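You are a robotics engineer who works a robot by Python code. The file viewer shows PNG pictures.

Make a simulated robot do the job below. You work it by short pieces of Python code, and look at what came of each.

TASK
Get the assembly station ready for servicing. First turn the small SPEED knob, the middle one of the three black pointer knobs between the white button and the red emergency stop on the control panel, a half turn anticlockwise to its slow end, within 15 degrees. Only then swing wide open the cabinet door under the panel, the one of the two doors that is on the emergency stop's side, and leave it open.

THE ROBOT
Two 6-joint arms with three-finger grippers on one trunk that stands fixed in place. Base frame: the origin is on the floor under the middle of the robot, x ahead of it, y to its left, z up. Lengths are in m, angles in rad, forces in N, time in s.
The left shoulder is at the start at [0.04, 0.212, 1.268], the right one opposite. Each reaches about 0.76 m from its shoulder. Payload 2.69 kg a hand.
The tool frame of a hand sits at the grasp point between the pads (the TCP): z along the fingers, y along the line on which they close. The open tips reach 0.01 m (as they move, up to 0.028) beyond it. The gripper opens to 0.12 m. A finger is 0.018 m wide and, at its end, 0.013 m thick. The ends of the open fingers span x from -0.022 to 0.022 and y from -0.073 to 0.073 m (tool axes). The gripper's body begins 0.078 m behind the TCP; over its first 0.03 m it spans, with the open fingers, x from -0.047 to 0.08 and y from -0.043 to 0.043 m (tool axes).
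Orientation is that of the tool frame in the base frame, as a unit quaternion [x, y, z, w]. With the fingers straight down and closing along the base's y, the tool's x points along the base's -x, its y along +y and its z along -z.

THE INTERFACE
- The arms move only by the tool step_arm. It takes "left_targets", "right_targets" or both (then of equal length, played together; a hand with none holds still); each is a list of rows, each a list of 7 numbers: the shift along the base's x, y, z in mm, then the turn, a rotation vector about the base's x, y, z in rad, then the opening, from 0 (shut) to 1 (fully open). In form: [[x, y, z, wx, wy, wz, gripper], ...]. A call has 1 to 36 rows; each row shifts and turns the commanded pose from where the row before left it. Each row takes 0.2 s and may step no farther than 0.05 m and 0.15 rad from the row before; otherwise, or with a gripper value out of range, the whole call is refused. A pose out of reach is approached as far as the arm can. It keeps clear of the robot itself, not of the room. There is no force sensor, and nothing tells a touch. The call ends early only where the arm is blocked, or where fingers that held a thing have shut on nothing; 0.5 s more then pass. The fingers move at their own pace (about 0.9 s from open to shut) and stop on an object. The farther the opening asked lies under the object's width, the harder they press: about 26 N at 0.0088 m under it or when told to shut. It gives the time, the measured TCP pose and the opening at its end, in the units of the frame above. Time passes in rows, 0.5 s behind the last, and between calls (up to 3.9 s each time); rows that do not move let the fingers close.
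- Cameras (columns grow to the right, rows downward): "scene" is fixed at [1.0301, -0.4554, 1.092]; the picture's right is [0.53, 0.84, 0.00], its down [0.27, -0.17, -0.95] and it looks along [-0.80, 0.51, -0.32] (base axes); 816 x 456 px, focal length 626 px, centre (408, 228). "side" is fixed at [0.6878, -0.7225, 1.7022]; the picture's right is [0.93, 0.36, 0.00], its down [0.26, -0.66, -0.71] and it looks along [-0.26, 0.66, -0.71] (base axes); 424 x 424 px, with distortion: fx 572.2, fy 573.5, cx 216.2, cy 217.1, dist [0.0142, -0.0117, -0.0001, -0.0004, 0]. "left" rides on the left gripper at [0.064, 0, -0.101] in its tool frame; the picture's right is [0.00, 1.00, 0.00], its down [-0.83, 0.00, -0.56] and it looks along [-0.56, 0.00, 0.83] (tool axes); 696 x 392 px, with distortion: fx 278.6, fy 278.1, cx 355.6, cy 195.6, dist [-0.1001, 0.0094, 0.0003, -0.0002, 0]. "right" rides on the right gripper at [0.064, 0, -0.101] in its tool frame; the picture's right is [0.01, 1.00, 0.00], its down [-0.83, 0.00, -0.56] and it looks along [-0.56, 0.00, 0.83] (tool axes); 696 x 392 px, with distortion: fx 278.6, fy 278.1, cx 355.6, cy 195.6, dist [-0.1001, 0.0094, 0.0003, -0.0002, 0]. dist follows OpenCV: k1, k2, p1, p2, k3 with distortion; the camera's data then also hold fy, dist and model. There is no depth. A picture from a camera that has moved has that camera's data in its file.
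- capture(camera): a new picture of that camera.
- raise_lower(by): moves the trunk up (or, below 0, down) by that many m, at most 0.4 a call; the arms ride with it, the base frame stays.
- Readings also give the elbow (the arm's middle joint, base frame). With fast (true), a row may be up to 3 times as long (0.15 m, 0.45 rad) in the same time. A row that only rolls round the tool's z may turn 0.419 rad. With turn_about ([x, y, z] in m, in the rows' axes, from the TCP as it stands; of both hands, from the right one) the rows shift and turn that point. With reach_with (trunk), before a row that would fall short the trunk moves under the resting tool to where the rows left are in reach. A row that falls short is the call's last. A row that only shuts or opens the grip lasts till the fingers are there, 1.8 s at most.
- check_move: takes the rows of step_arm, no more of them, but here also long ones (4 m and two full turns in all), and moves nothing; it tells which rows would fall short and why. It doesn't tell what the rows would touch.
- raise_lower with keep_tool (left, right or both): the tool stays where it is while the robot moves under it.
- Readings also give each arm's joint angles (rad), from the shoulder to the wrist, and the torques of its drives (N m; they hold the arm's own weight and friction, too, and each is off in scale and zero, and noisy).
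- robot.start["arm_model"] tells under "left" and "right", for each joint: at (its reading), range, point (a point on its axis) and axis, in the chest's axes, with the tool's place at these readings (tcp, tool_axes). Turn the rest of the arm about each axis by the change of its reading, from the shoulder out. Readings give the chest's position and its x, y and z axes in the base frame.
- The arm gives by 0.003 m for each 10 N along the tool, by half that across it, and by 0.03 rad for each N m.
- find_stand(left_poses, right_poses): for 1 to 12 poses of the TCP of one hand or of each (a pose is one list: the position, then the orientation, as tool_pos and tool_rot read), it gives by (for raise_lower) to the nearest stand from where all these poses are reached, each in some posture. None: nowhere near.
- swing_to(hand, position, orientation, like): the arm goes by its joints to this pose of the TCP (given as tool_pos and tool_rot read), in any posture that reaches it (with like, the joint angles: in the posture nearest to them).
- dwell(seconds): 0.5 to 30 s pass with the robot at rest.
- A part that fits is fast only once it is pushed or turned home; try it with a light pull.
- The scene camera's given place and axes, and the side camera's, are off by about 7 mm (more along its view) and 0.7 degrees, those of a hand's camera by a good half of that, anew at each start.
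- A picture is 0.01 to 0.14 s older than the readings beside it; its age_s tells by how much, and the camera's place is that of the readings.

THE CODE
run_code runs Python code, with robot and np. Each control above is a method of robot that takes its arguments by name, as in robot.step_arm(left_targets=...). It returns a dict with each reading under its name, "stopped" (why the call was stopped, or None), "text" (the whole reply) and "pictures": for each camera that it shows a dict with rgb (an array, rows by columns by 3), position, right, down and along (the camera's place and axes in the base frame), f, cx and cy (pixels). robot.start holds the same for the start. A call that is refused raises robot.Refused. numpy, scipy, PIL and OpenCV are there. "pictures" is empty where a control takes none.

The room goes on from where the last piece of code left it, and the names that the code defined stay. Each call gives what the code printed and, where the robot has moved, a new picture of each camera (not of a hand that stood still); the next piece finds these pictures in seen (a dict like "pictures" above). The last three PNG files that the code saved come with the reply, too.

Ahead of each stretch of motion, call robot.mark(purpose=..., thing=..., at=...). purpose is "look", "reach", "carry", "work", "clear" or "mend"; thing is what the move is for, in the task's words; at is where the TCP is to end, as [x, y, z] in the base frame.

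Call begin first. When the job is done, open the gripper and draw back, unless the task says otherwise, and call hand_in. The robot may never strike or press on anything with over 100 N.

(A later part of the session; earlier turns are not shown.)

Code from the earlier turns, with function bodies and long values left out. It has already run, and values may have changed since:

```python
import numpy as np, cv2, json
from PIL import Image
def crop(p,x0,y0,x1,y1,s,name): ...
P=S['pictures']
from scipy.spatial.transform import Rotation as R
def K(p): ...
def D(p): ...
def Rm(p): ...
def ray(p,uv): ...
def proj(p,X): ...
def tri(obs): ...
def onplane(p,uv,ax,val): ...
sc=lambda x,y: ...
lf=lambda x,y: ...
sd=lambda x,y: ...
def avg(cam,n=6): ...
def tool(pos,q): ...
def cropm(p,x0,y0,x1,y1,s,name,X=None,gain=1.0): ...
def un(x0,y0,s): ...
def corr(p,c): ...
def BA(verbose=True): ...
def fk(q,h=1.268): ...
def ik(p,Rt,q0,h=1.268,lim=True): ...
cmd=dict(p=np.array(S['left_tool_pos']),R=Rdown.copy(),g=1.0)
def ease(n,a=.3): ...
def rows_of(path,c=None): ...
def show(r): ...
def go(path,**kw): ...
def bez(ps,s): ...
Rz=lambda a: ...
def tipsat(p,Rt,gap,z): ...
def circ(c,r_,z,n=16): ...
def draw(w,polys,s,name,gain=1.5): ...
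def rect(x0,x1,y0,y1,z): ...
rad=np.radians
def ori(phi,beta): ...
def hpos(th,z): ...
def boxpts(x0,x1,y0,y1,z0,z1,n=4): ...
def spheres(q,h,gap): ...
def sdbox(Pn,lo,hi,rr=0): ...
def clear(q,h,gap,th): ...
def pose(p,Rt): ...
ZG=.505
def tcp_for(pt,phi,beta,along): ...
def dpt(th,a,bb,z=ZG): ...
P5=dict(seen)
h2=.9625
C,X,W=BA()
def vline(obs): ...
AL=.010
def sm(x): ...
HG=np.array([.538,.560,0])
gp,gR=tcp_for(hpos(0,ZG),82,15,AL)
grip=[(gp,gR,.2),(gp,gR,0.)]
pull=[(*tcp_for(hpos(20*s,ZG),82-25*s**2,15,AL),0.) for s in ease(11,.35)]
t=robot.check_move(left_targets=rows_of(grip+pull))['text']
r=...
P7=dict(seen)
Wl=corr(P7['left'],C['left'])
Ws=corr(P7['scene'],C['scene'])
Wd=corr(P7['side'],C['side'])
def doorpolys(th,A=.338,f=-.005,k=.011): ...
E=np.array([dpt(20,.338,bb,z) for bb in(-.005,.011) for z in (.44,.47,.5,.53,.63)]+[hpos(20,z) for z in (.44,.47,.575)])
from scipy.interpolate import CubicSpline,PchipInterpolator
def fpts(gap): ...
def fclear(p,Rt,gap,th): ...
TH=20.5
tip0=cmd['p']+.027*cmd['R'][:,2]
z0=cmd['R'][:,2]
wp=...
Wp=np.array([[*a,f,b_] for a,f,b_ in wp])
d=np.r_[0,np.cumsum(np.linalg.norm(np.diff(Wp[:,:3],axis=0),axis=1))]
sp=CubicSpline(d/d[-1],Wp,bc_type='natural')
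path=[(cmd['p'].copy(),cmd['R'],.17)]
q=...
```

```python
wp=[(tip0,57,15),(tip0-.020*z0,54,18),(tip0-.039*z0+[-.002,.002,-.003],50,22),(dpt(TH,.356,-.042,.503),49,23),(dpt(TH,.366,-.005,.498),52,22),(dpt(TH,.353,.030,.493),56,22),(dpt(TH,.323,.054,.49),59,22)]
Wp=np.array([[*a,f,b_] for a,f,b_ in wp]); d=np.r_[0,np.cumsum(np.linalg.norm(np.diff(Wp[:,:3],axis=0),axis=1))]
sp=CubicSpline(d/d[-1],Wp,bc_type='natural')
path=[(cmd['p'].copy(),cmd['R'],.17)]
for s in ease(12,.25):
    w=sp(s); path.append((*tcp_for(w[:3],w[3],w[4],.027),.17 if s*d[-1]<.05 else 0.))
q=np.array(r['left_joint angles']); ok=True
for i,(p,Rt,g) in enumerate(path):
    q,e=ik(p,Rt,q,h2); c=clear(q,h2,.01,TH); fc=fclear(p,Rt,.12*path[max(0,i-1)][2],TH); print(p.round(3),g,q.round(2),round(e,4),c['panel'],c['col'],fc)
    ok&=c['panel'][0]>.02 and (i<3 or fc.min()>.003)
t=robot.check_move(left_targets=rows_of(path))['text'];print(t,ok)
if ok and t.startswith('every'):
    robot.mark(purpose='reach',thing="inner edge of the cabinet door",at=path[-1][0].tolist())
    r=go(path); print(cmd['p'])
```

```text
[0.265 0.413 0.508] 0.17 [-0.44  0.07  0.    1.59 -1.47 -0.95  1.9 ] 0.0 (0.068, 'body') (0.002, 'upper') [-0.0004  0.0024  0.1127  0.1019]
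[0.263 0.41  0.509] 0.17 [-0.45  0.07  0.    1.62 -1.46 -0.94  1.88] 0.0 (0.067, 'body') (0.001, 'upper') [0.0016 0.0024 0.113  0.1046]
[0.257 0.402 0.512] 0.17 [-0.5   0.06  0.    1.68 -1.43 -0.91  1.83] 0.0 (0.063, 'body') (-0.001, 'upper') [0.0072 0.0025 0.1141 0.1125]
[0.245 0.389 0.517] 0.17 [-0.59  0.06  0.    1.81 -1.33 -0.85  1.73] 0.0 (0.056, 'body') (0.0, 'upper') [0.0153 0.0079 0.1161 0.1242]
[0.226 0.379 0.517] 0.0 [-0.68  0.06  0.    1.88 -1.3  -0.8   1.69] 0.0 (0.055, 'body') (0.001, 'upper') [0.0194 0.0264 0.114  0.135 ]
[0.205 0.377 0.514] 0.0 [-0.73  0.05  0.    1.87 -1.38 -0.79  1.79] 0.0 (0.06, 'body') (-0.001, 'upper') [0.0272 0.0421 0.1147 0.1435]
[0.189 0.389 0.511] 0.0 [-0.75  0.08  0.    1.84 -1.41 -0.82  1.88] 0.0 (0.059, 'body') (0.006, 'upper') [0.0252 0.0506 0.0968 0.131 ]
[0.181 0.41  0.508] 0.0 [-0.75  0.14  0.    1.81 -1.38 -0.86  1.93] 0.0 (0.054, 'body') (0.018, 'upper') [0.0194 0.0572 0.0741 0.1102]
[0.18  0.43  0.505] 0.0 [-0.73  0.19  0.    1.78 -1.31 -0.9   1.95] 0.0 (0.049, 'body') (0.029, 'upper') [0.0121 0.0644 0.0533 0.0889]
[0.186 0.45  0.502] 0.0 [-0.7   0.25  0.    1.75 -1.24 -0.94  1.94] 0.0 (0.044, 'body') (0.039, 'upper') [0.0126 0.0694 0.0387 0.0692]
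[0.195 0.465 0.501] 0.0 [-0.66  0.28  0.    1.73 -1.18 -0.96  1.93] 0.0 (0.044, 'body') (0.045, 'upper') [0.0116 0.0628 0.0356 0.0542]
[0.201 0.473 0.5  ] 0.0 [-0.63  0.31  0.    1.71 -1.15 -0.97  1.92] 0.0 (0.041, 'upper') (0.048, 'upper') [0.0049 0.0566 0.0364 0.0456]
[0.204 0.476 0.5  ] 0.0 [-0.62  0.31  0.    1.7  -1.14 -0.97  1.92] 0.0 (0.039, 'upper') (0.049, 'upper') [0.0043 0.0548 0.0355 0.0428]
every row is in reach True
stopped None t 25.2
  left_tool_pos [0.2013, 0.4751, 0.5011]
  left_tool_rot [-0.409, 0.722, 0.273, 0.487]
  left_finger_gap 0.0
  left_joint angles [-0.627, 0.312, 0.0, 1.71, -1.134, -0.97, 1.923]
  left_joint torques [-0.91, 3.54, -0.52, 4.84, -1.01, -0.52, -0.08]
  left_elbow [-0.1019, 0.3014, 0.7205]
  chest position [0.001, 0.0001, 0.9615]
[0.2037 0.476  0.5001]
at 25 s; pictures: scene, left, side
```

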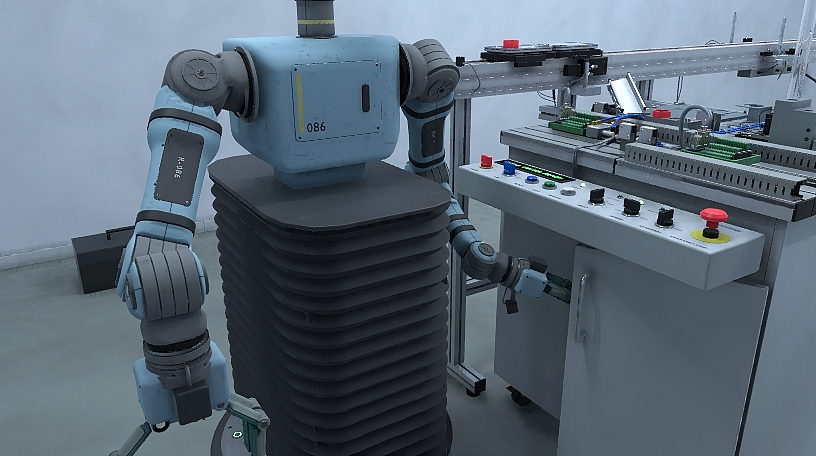

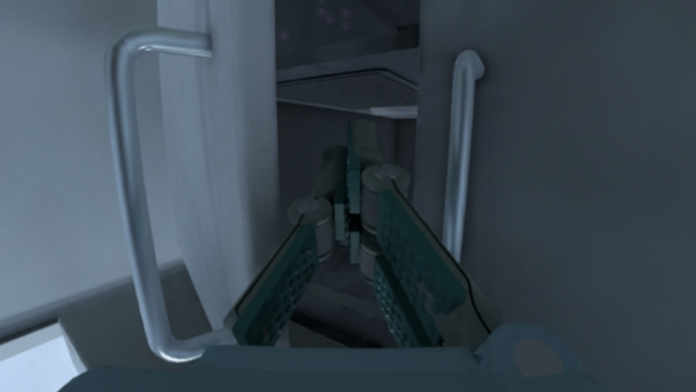

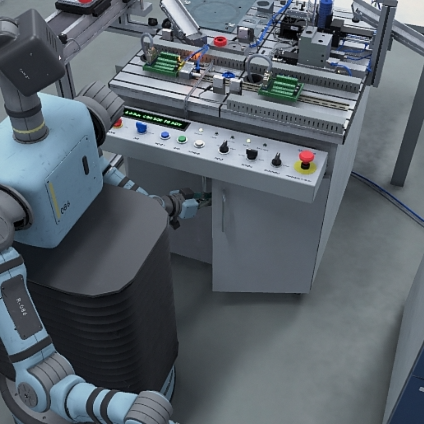

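```python
from scipy.optimize import brentq
ths=[20.5,30,45,60,75,90,105]
fphi=PchipInterpolator(ths,[59,48,32,20,11,5,3]);fbeta=PchipInterpolator(ths,[22,25,30,33,33,32,30]);fa=PchipInterpolator(ths,[.323,.313,.299,.291,.289,.289,.289]);fz=PchipInterpolator(ths,[.49,.492,.496,.5,.505,.51,.515])
def pushpose(th,off=0):
    f=lambda bb:tcp_for(dpt(th,float(fa(th)),bb,float(fz(th))),float(fphi(th)),float(fbeta(th)),.027)
    bb=brentq(lambda x:fclear(*f(x),0,th)[0],.012,.08); return f(bb+off)
path=[];TS=[]
for s in ease(20,.3):
    th=20.5+(90-20.5)*s; TS.append(th); path.append((*pushpose(th,.005*max(0,1-s/.04)),0.))
q=np.array(r['left_joint angles'])
for th,(p,Rt,g) in zip(TS,path):
    q,e=ik(p,Rt,q,h2); c=clear(q,h2,0,th); B=spheres(q,h2,0)['body'][0]
    print(round(th,1),p.round(3),q.round(2),round(e,4),c['panel'],c['col'],sdbox((B-HG)@Rz(rad(th)),[-.338,-.045,.1],[.003,.011,.63]).min().round(3))
print(np.linalg.norm(np.array(rows_of(path))[:,:3],axis=1).round(1))
print(robot.check_move(left_targets=rows_of(path))['text'])
draw(corr(seen['side'],C['side']),doorpolys(90)+doorpolys(20.5),3,'c.png')
for uv in [(1150,1260),(1215,850),(1270,735)]: print(onplane(Wd,un(0,0,3)(*uv),2,0),onplane(Wd,un(0,0,3)(*uv),2,.7))
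print(onplane(corr(P['left'],C['left']),(312,187),2,0),onplane(corr(P5['left'],C['left']),(161,131),2,0))
```

```text
20.9 [0.205 0.472 0.5  ] [-0.62  0.3   0.    1.71 -1.14 -0.96  1.91] 0.0 (0.042, 'upper') (0.047, 'upper') 0.012
22.2 [0.209 0.463 0.501] [-0.63  0.29  0.    1.73 -1.15 -0.94  1.89] 0.0 (0.044, 'body') (0.045, 'upper') 0.014
24.3 [0.214 0.45  0.501] [-0.63  0.26  0.    1.75 -1.16 -0.91  1.85] 0.0 (0.042, 'body') (0.042, 'upper') 0.017
27.2 [0.222 0.434 0.502] [-0.64  0.24  0.    1.78 -1.16 -0.86  1.8 ] 0.0 (0.042, 'body') (0.038, 'upper') 0.021
30.9 [0.234 0.415 0.504] [-0.65  0.22  0.    1.82 -1.15 -0.8   1.72] 0.0 (0.043, 'body') (0.034, 'upper') 0.025
35.5 [0.25  0.393 0.506] [-0.64  0.2   0.    1.85 -1.09 -0.73  1.6 ] 0.0 (0.046, 'body') (0.029, 'upper') 0.028
40.5 [0.27  0.371 0.508] [-0.62  0.18  0.    1.89 -0.99 -0.66  1.43] 0.0 (0.049, 'body') (0.025, 'upper') 0.027
45.4 [0.291 0.352 0.51 ] [-0.58  0.17  0.    1.91 -0.87 -0.62  1.25] 0.0 (0.054, 'body') (0.022, 'upper') 0.024
50.4 [0.31  0.338 0.511] [-0.54  0.17  0.    1.92 -0.72 -0.6   1.07] 0.0 (0.058, 'body') (0.022, 'upper') 0.025
55.4 [0.331 0.324 0.513] [-0.49  0.16  0.    1.92 -0.58 -0.6   0.9 ] 0.0 (0.062, 'body') (0.021, 'upper') 0.026
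60.3 [0.352 0.311 0.515] [-0.43  0.15  0.    1.9  -0.47 -0.59  0.75] 0.0 (0.068, 'body') (0.018, 'upper') 0.027
65.3 [0.374 0.3   0.516] [-0.37  0.14  0.    1.87 -0.38 -0.59  0.62] 0.0 (0.075, 'body') (0.015, 'upper') 0.031
70.3 [0.397 0.29  0.518] [-0.3   0.13  0.    1.83 -0.29 -0.59  0.5 ] 0.0 (0.08, 'body') (0.013, 'upper') 0.035
75.2 [0.421 0.282 0.52 ] [-0.23  0.13  0.    1.78 -0.2  -0.59  0.4 ] 0.0 (0.084, 'body') (0.011, 'upper') 0.041
79.8 [0.442 0.276 0.521] [-0.16  0.13  0.    1.72 -0.14 -0.58  0.31] 0.0 (0.087, 'body') (0.011, 'upper') 0.048
83.5 [0.46  0.273 0.522] [-0.1   0.13  0.    1.67 -0.08 -0.58  0.25] 0.0 (0.088, 'body') (0.011, 'upper') 0.053
86.3 [0.474 0.271 0.523] [-0.06  0.13  0.    1.62 -0.05 -0.57  0.21] 0.0 (0.089, 'body') (0.011, 'upper') 0.057
88.4 [0.484 0.27  0.524] [-0.03  0.13  0.    1.59 -0.03 -0.56  0.18] 0.0 (0.089, 'body') (0.011, 'upper') 0.06
89.6 [0.491 0.269 0.524] [-0.01  0.13  0.    1.56 -0.02 -0.55  0.17] 0.0 (0.089, 'body') (0.011, 'upper') 0.061
90.0 [0.493 0.269 0.524] [ 0.    0.13  0.    1.56 -0.01 -0.55  0.16] 0.0 (0.089, 'body') (0.011, 'upper') 0.062
[ 4.6  9.6 14.2 17.2 22.3 27.4 29.9 28.4 24.2 24.5 24.8 25.1 25.5 25.  22.1 18.3 14.3 10.3  6.1  2. ]
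every row is in reach
[0.8738 0.239  0.    ] [ 0.7964 -0.1561  0.7   ]
[ 0.859   0.8134 -0.    ] [0.7877 0.1817 0.7   ]
[ 0.8994  1.0401 -0.    ] [0.8114 0.3151 0.7   ]
[0.8834 0.1776 0.    ] [0.8707 0.732  0.    ]
at 25 s; pictures: scene, side, c.png
```

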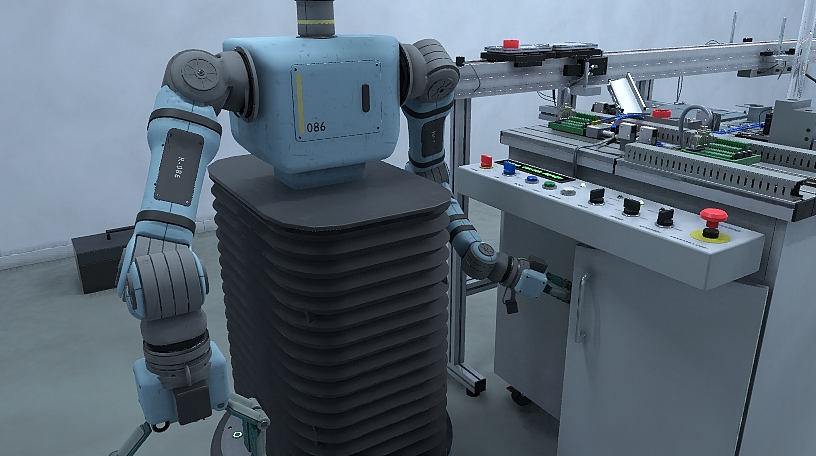

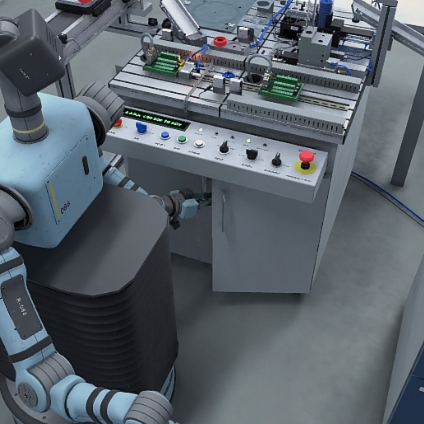

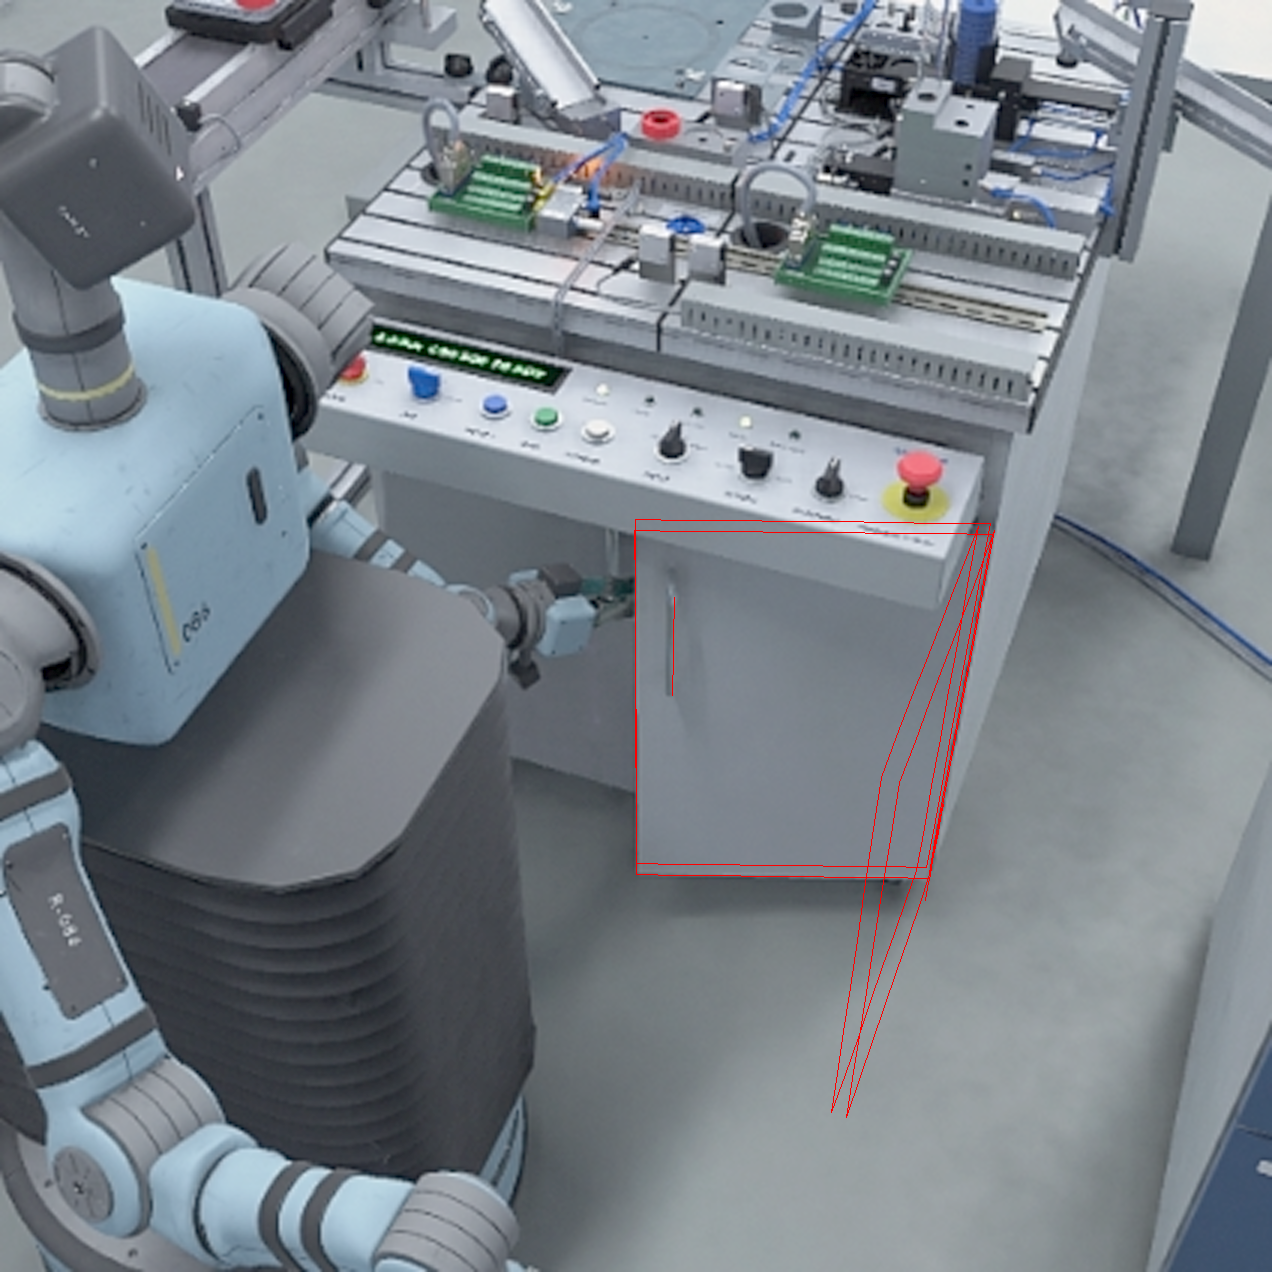

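```python
path=[(*pushpose(20.5+(91-20.5)*s,.005*max(0,1-s/.04)),0.) for s in ease(20,.3)]
robot.mark(purpose='work',thing="cabinet door on the emergency stop's side",at=path[-1][0].tolist())
r=go(path); print(cmd['p'],R.from_matrix(R.from_quat(r['left_tool_rot']).as_matrix()@cmd['R'].T).as_rotvec())
draw(corr(robot.capture(camera='side')['pictures']['side'],C['side']),doorpolys(91),3,'c.png')
draw(corr(robot.capture(camera='scene')['pictures']['scene'],C['scene']),doorpolys(91),2,'b.png')
```

```text
stopped None t 29.6
  left_tool_pos [0.4962, 0.2667, 0.5258]
  left_tool_rot [-0.036, 0.874, 0.021, 0.485]
  left_finger_gap 0.0
  left_joint angles [0.014, 0.12, 0.0, 1.546, -0.012, -0.553, 0.155]
  left_joint torques [8.35, 1.03, -0.43, 6.44, -0.16, 1.2, -0.01]
  left_elbow [0.0758, 0.2465, 0.6693]
  chest position [0.0009, -0.0, 0.9615]
[0.4976 0.2687 0.5246] [ 0.0017  0.0008 -0.0005]
at 30 s; pictures: scene, left, side, c.png, b.png
```

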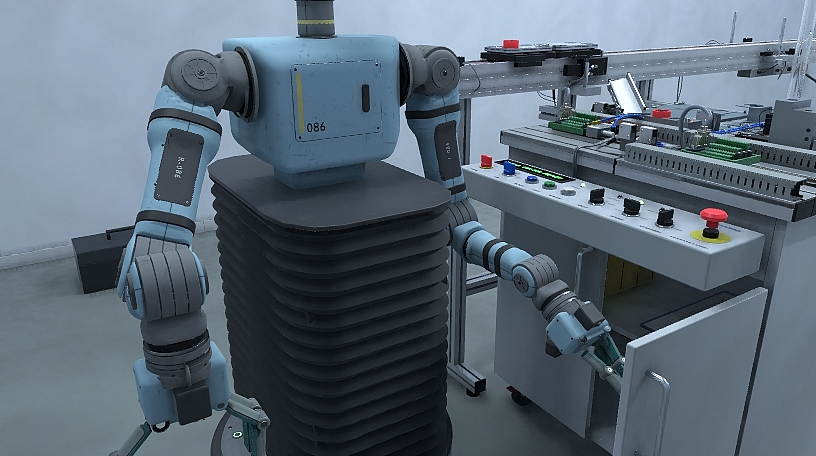

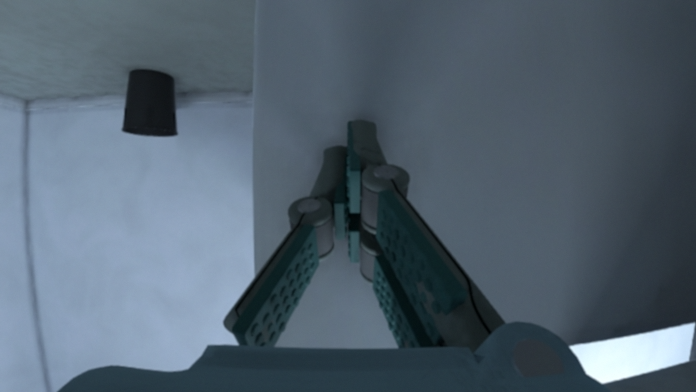

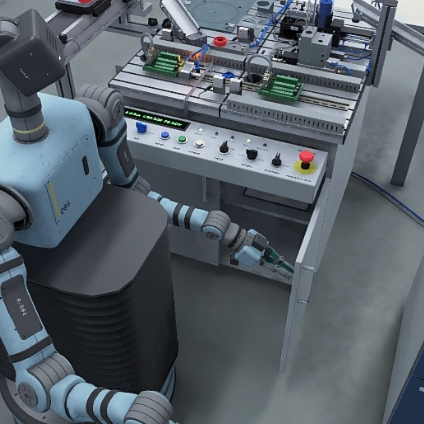

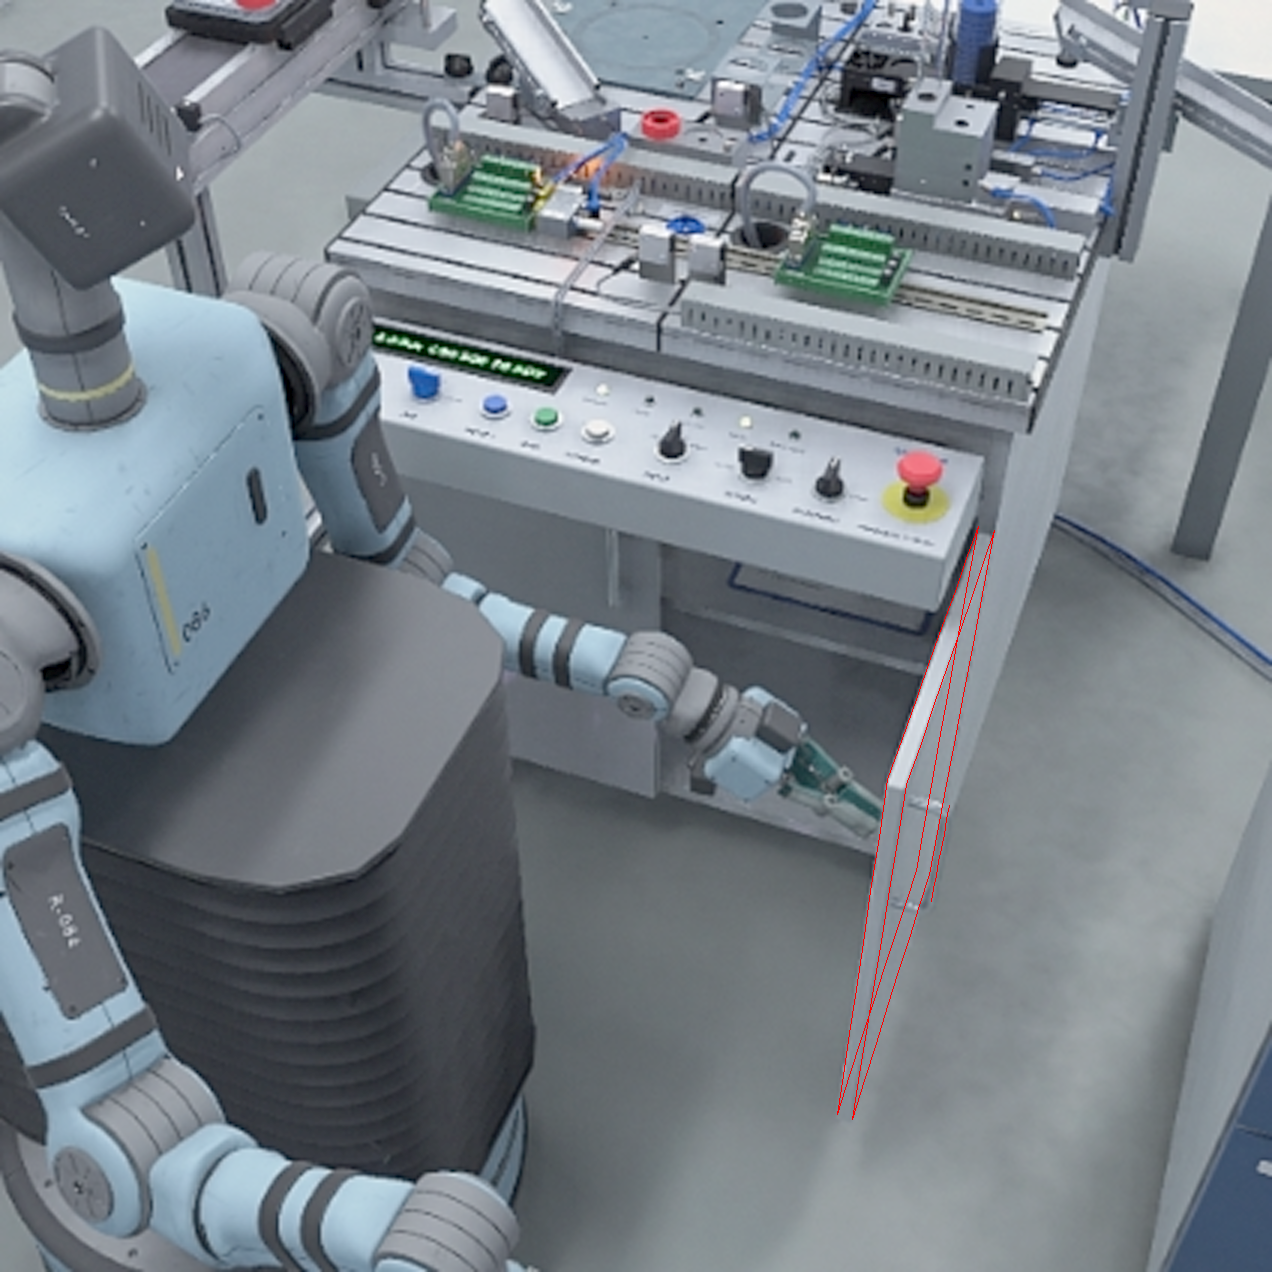

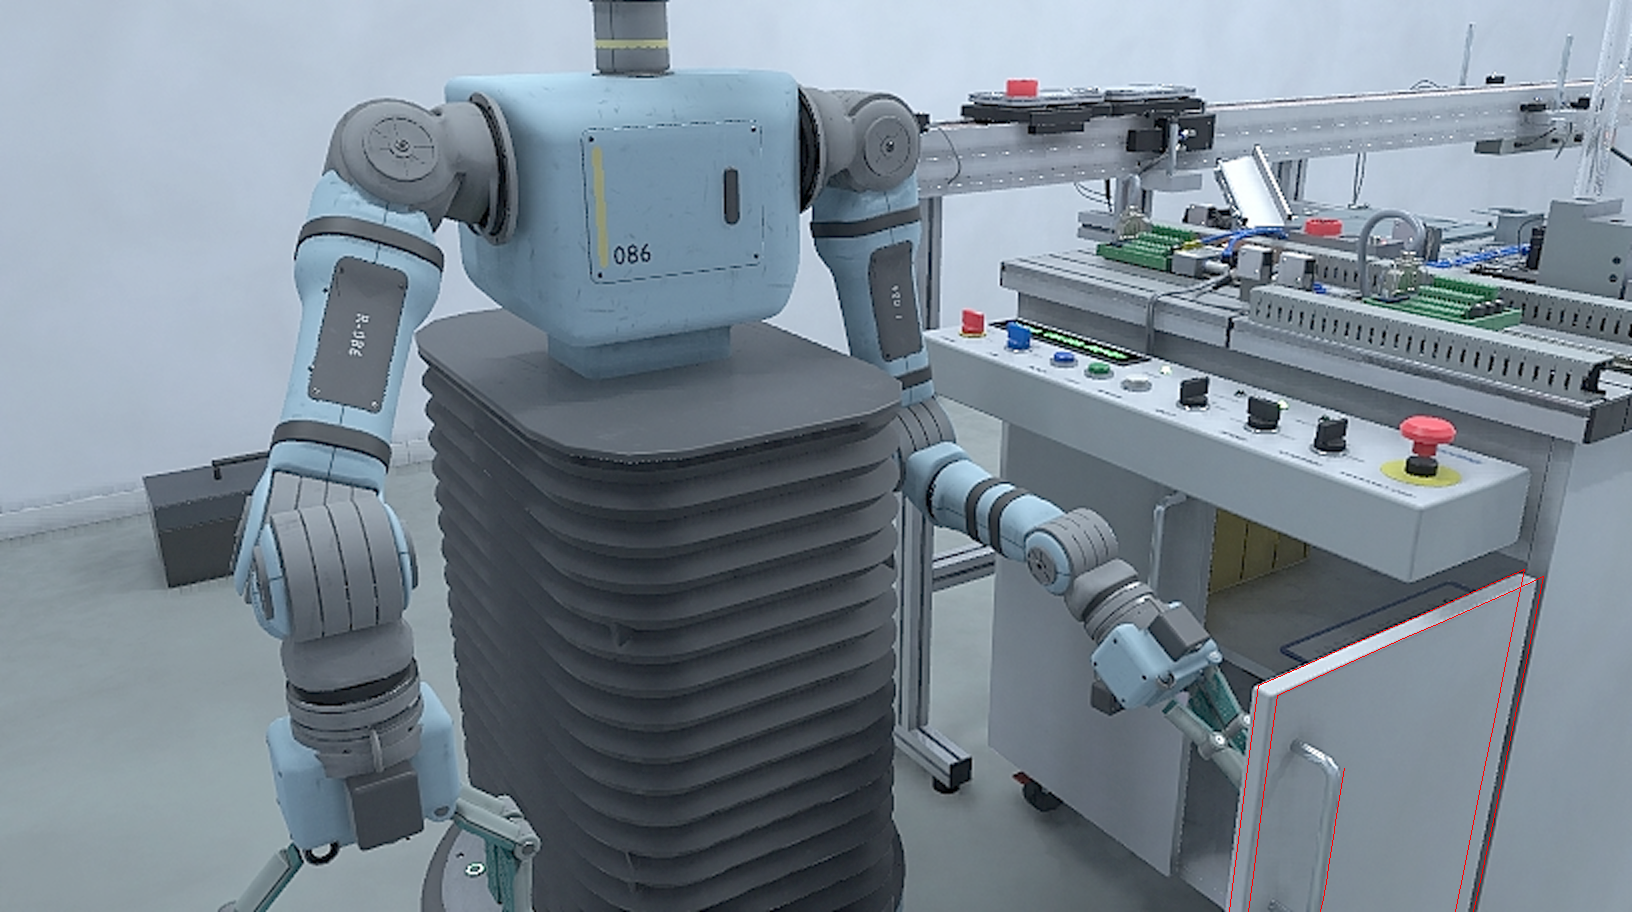

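```python
a=cmd['p'].copy(); e_=a+[-.125,.008,.01]
path=[(a+(e_-a)*s,cmd['R'],float(np.clip((s-.12)/.6,0,1))) for s in ease(7,.35)]
q,e=ik(e_,cmd['R'],r['left_joint angles'],h2);print(clear(q,h2,.12,91))
t=robot.check_move(left_targets=rows_of(path))['text'];print(t)
if t.startswith('every'):
    robot.mark(purpose='clear',thing="cabinet door on the emergency stop's side",at=e_.tolist())
    r=go(path)
F={c:robot.capture(camera=c)['pictures'][c] for c in('side','scene')}
draw(corr(F['side'],C['side']),doorpolys(91),3,'c.png')
Image.fromarray(np.vstack([cropm(x['scene'],470,145,740,250,5,None,None,1.6) for x in (P,F)])).save('a.png')
Image.fromarray(np.vstack([cropm(x['side'],212,135,292,172,13,None,None,1.6) for x in (P,F)])).save('b.png')
```

```text
{'panel': (0.067, 'upper'), 'table': (0.207, 'fing'), 'col': (0.028, 'upper'), 'door': (0.131, 'fing')}
every row is in reach
stopped None t 31.5
  left_tool_pos [0.3716, 0.2773, 0.5357]
  left_tool_rot [-0.037, 0.875, 0.019, 0.482]
  left_finger_gap 0.1203
  left_joint angles [-0.419, 0.216, 0.0, 1.958, -0.073, -0.545, 0.325]
  left_joint torques [2.24, 1.97, -0.51, 6.58, -0.32, 1.2, -0.08]
  left_elbow [-0.0509, 0.2754, 0.6909]
  chest position [0.001, 0.0001, 0.9615]
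at 31 s; pictures: scene, left, side, c.png, a.png, b.png
```

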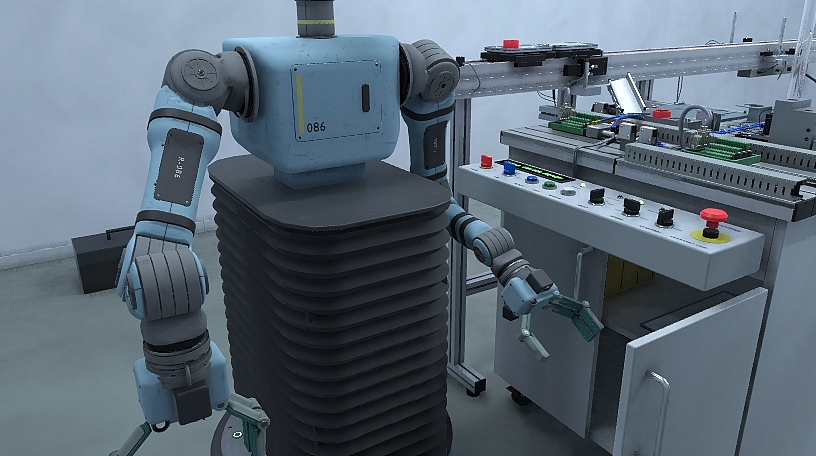

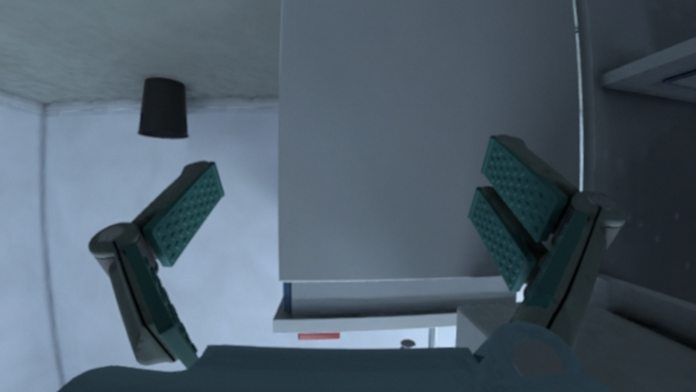

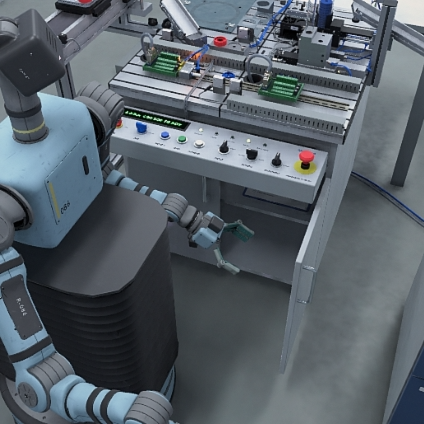

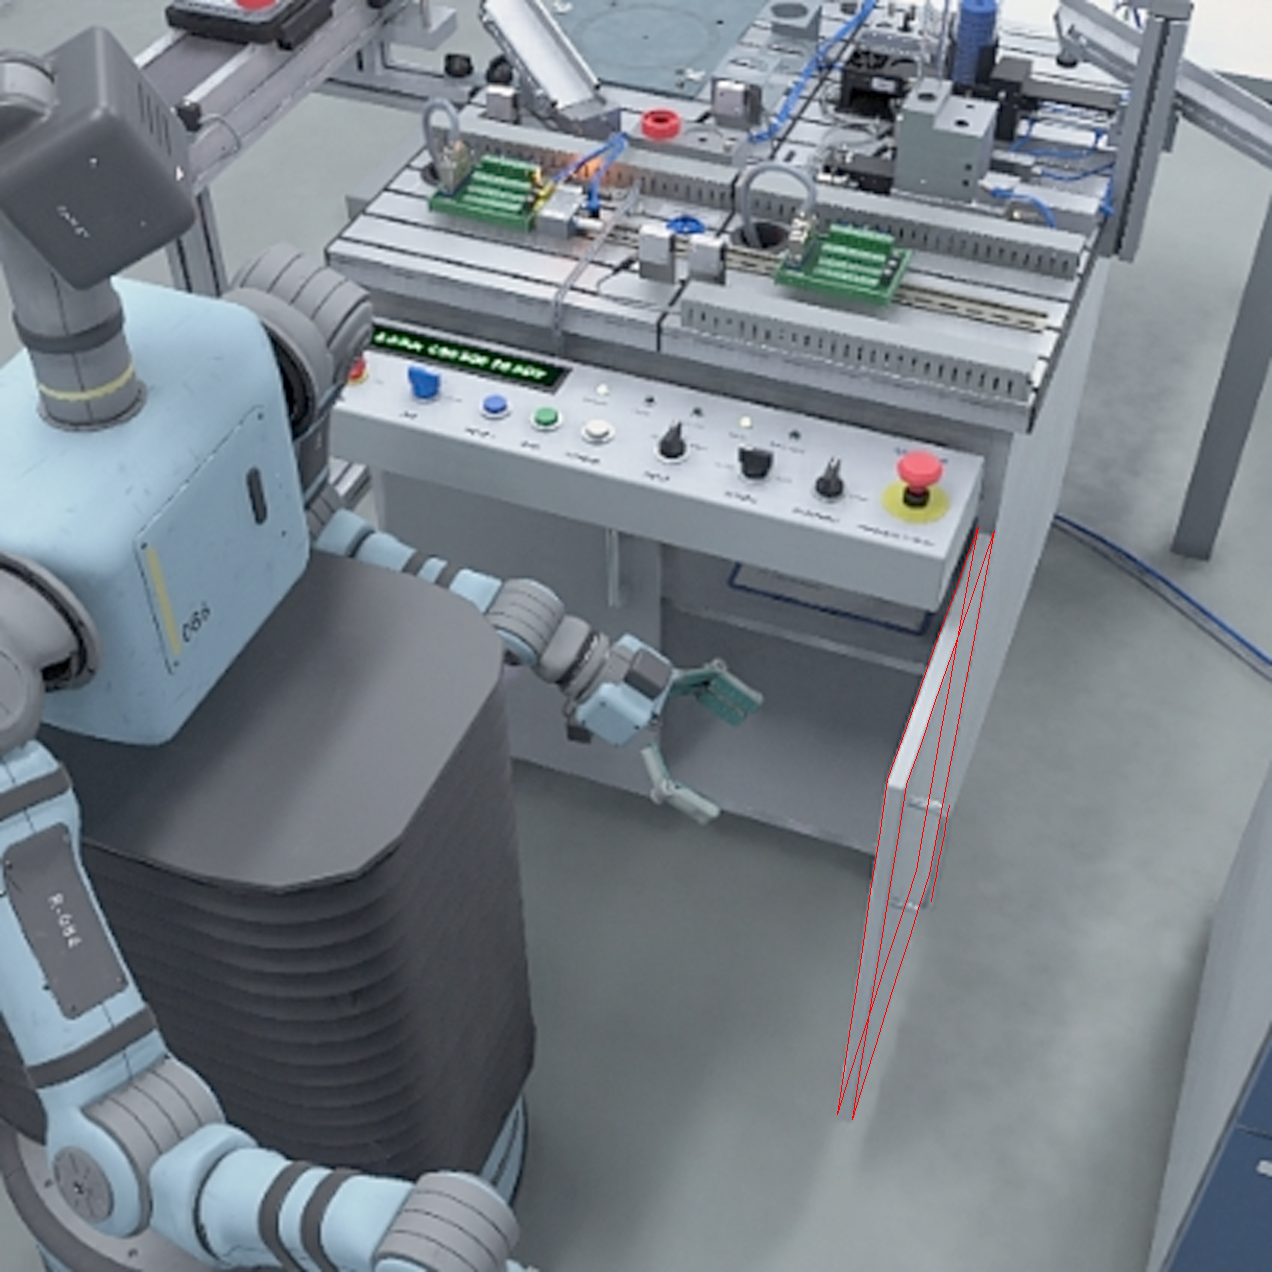

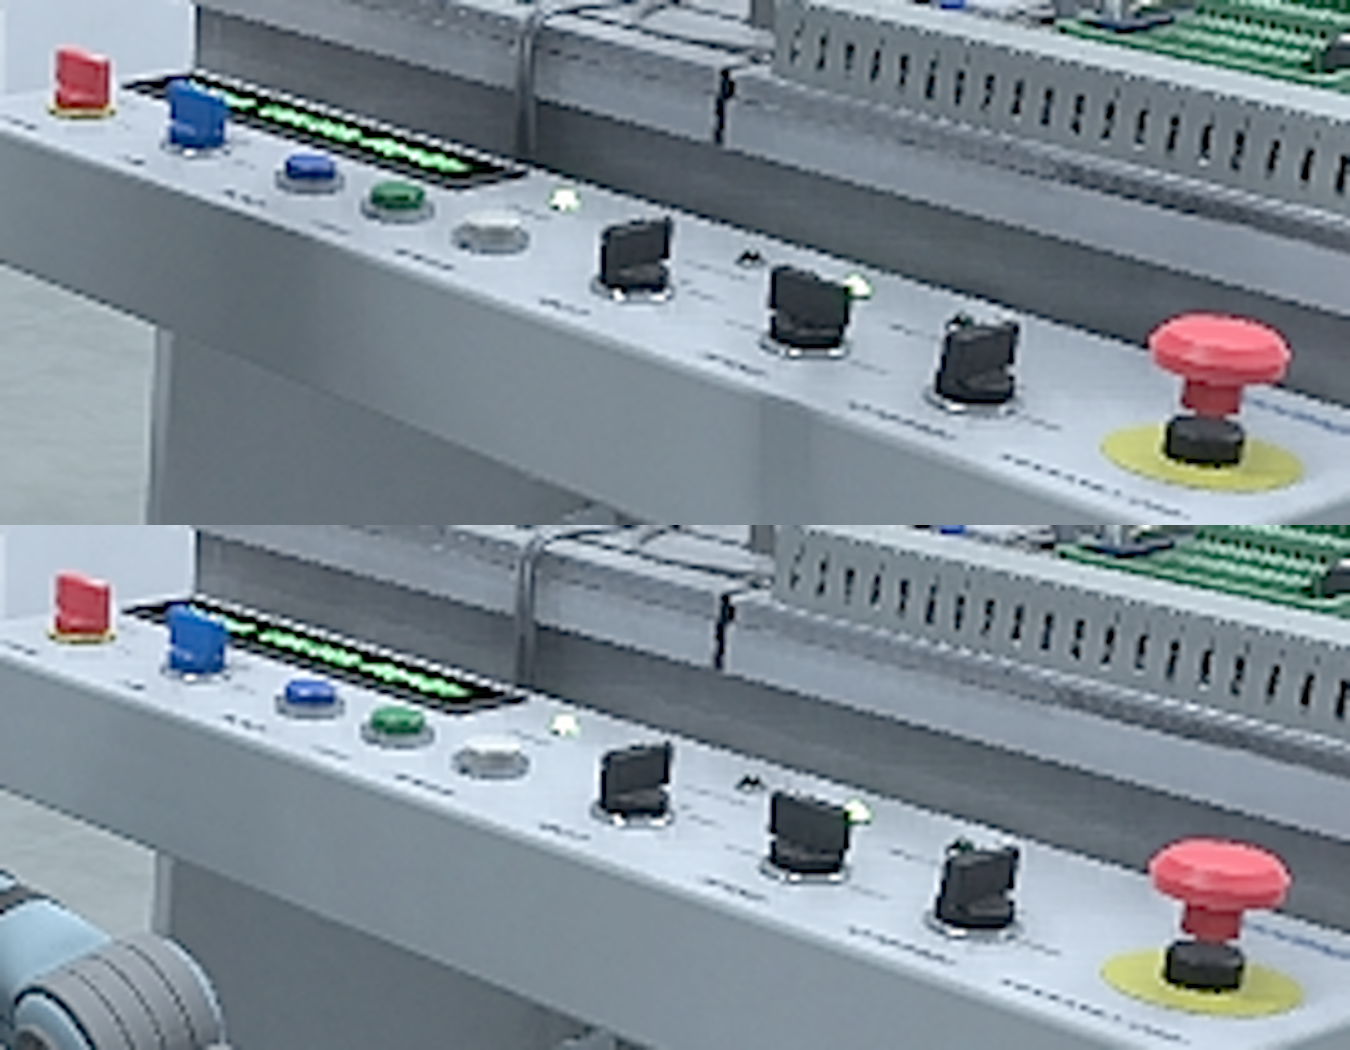

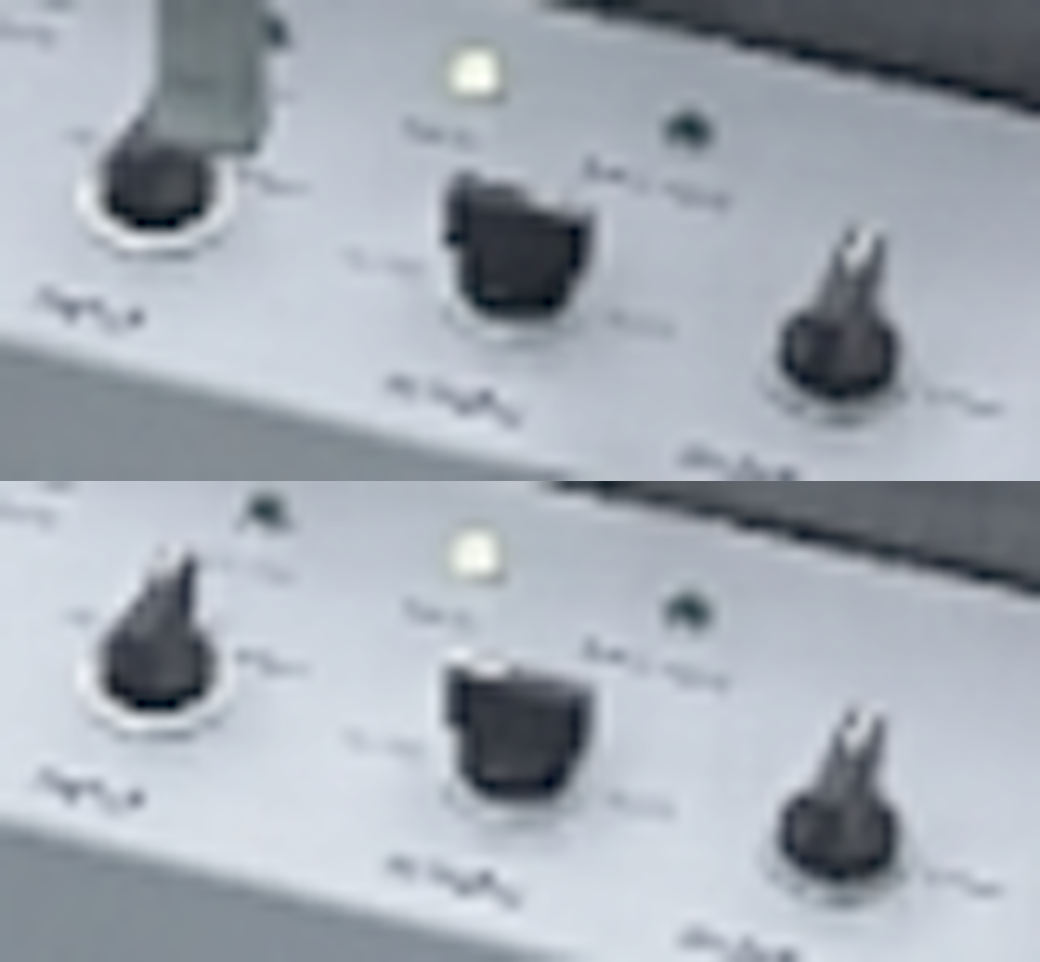

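Request:
hand_in()

```text
Handed in.
```

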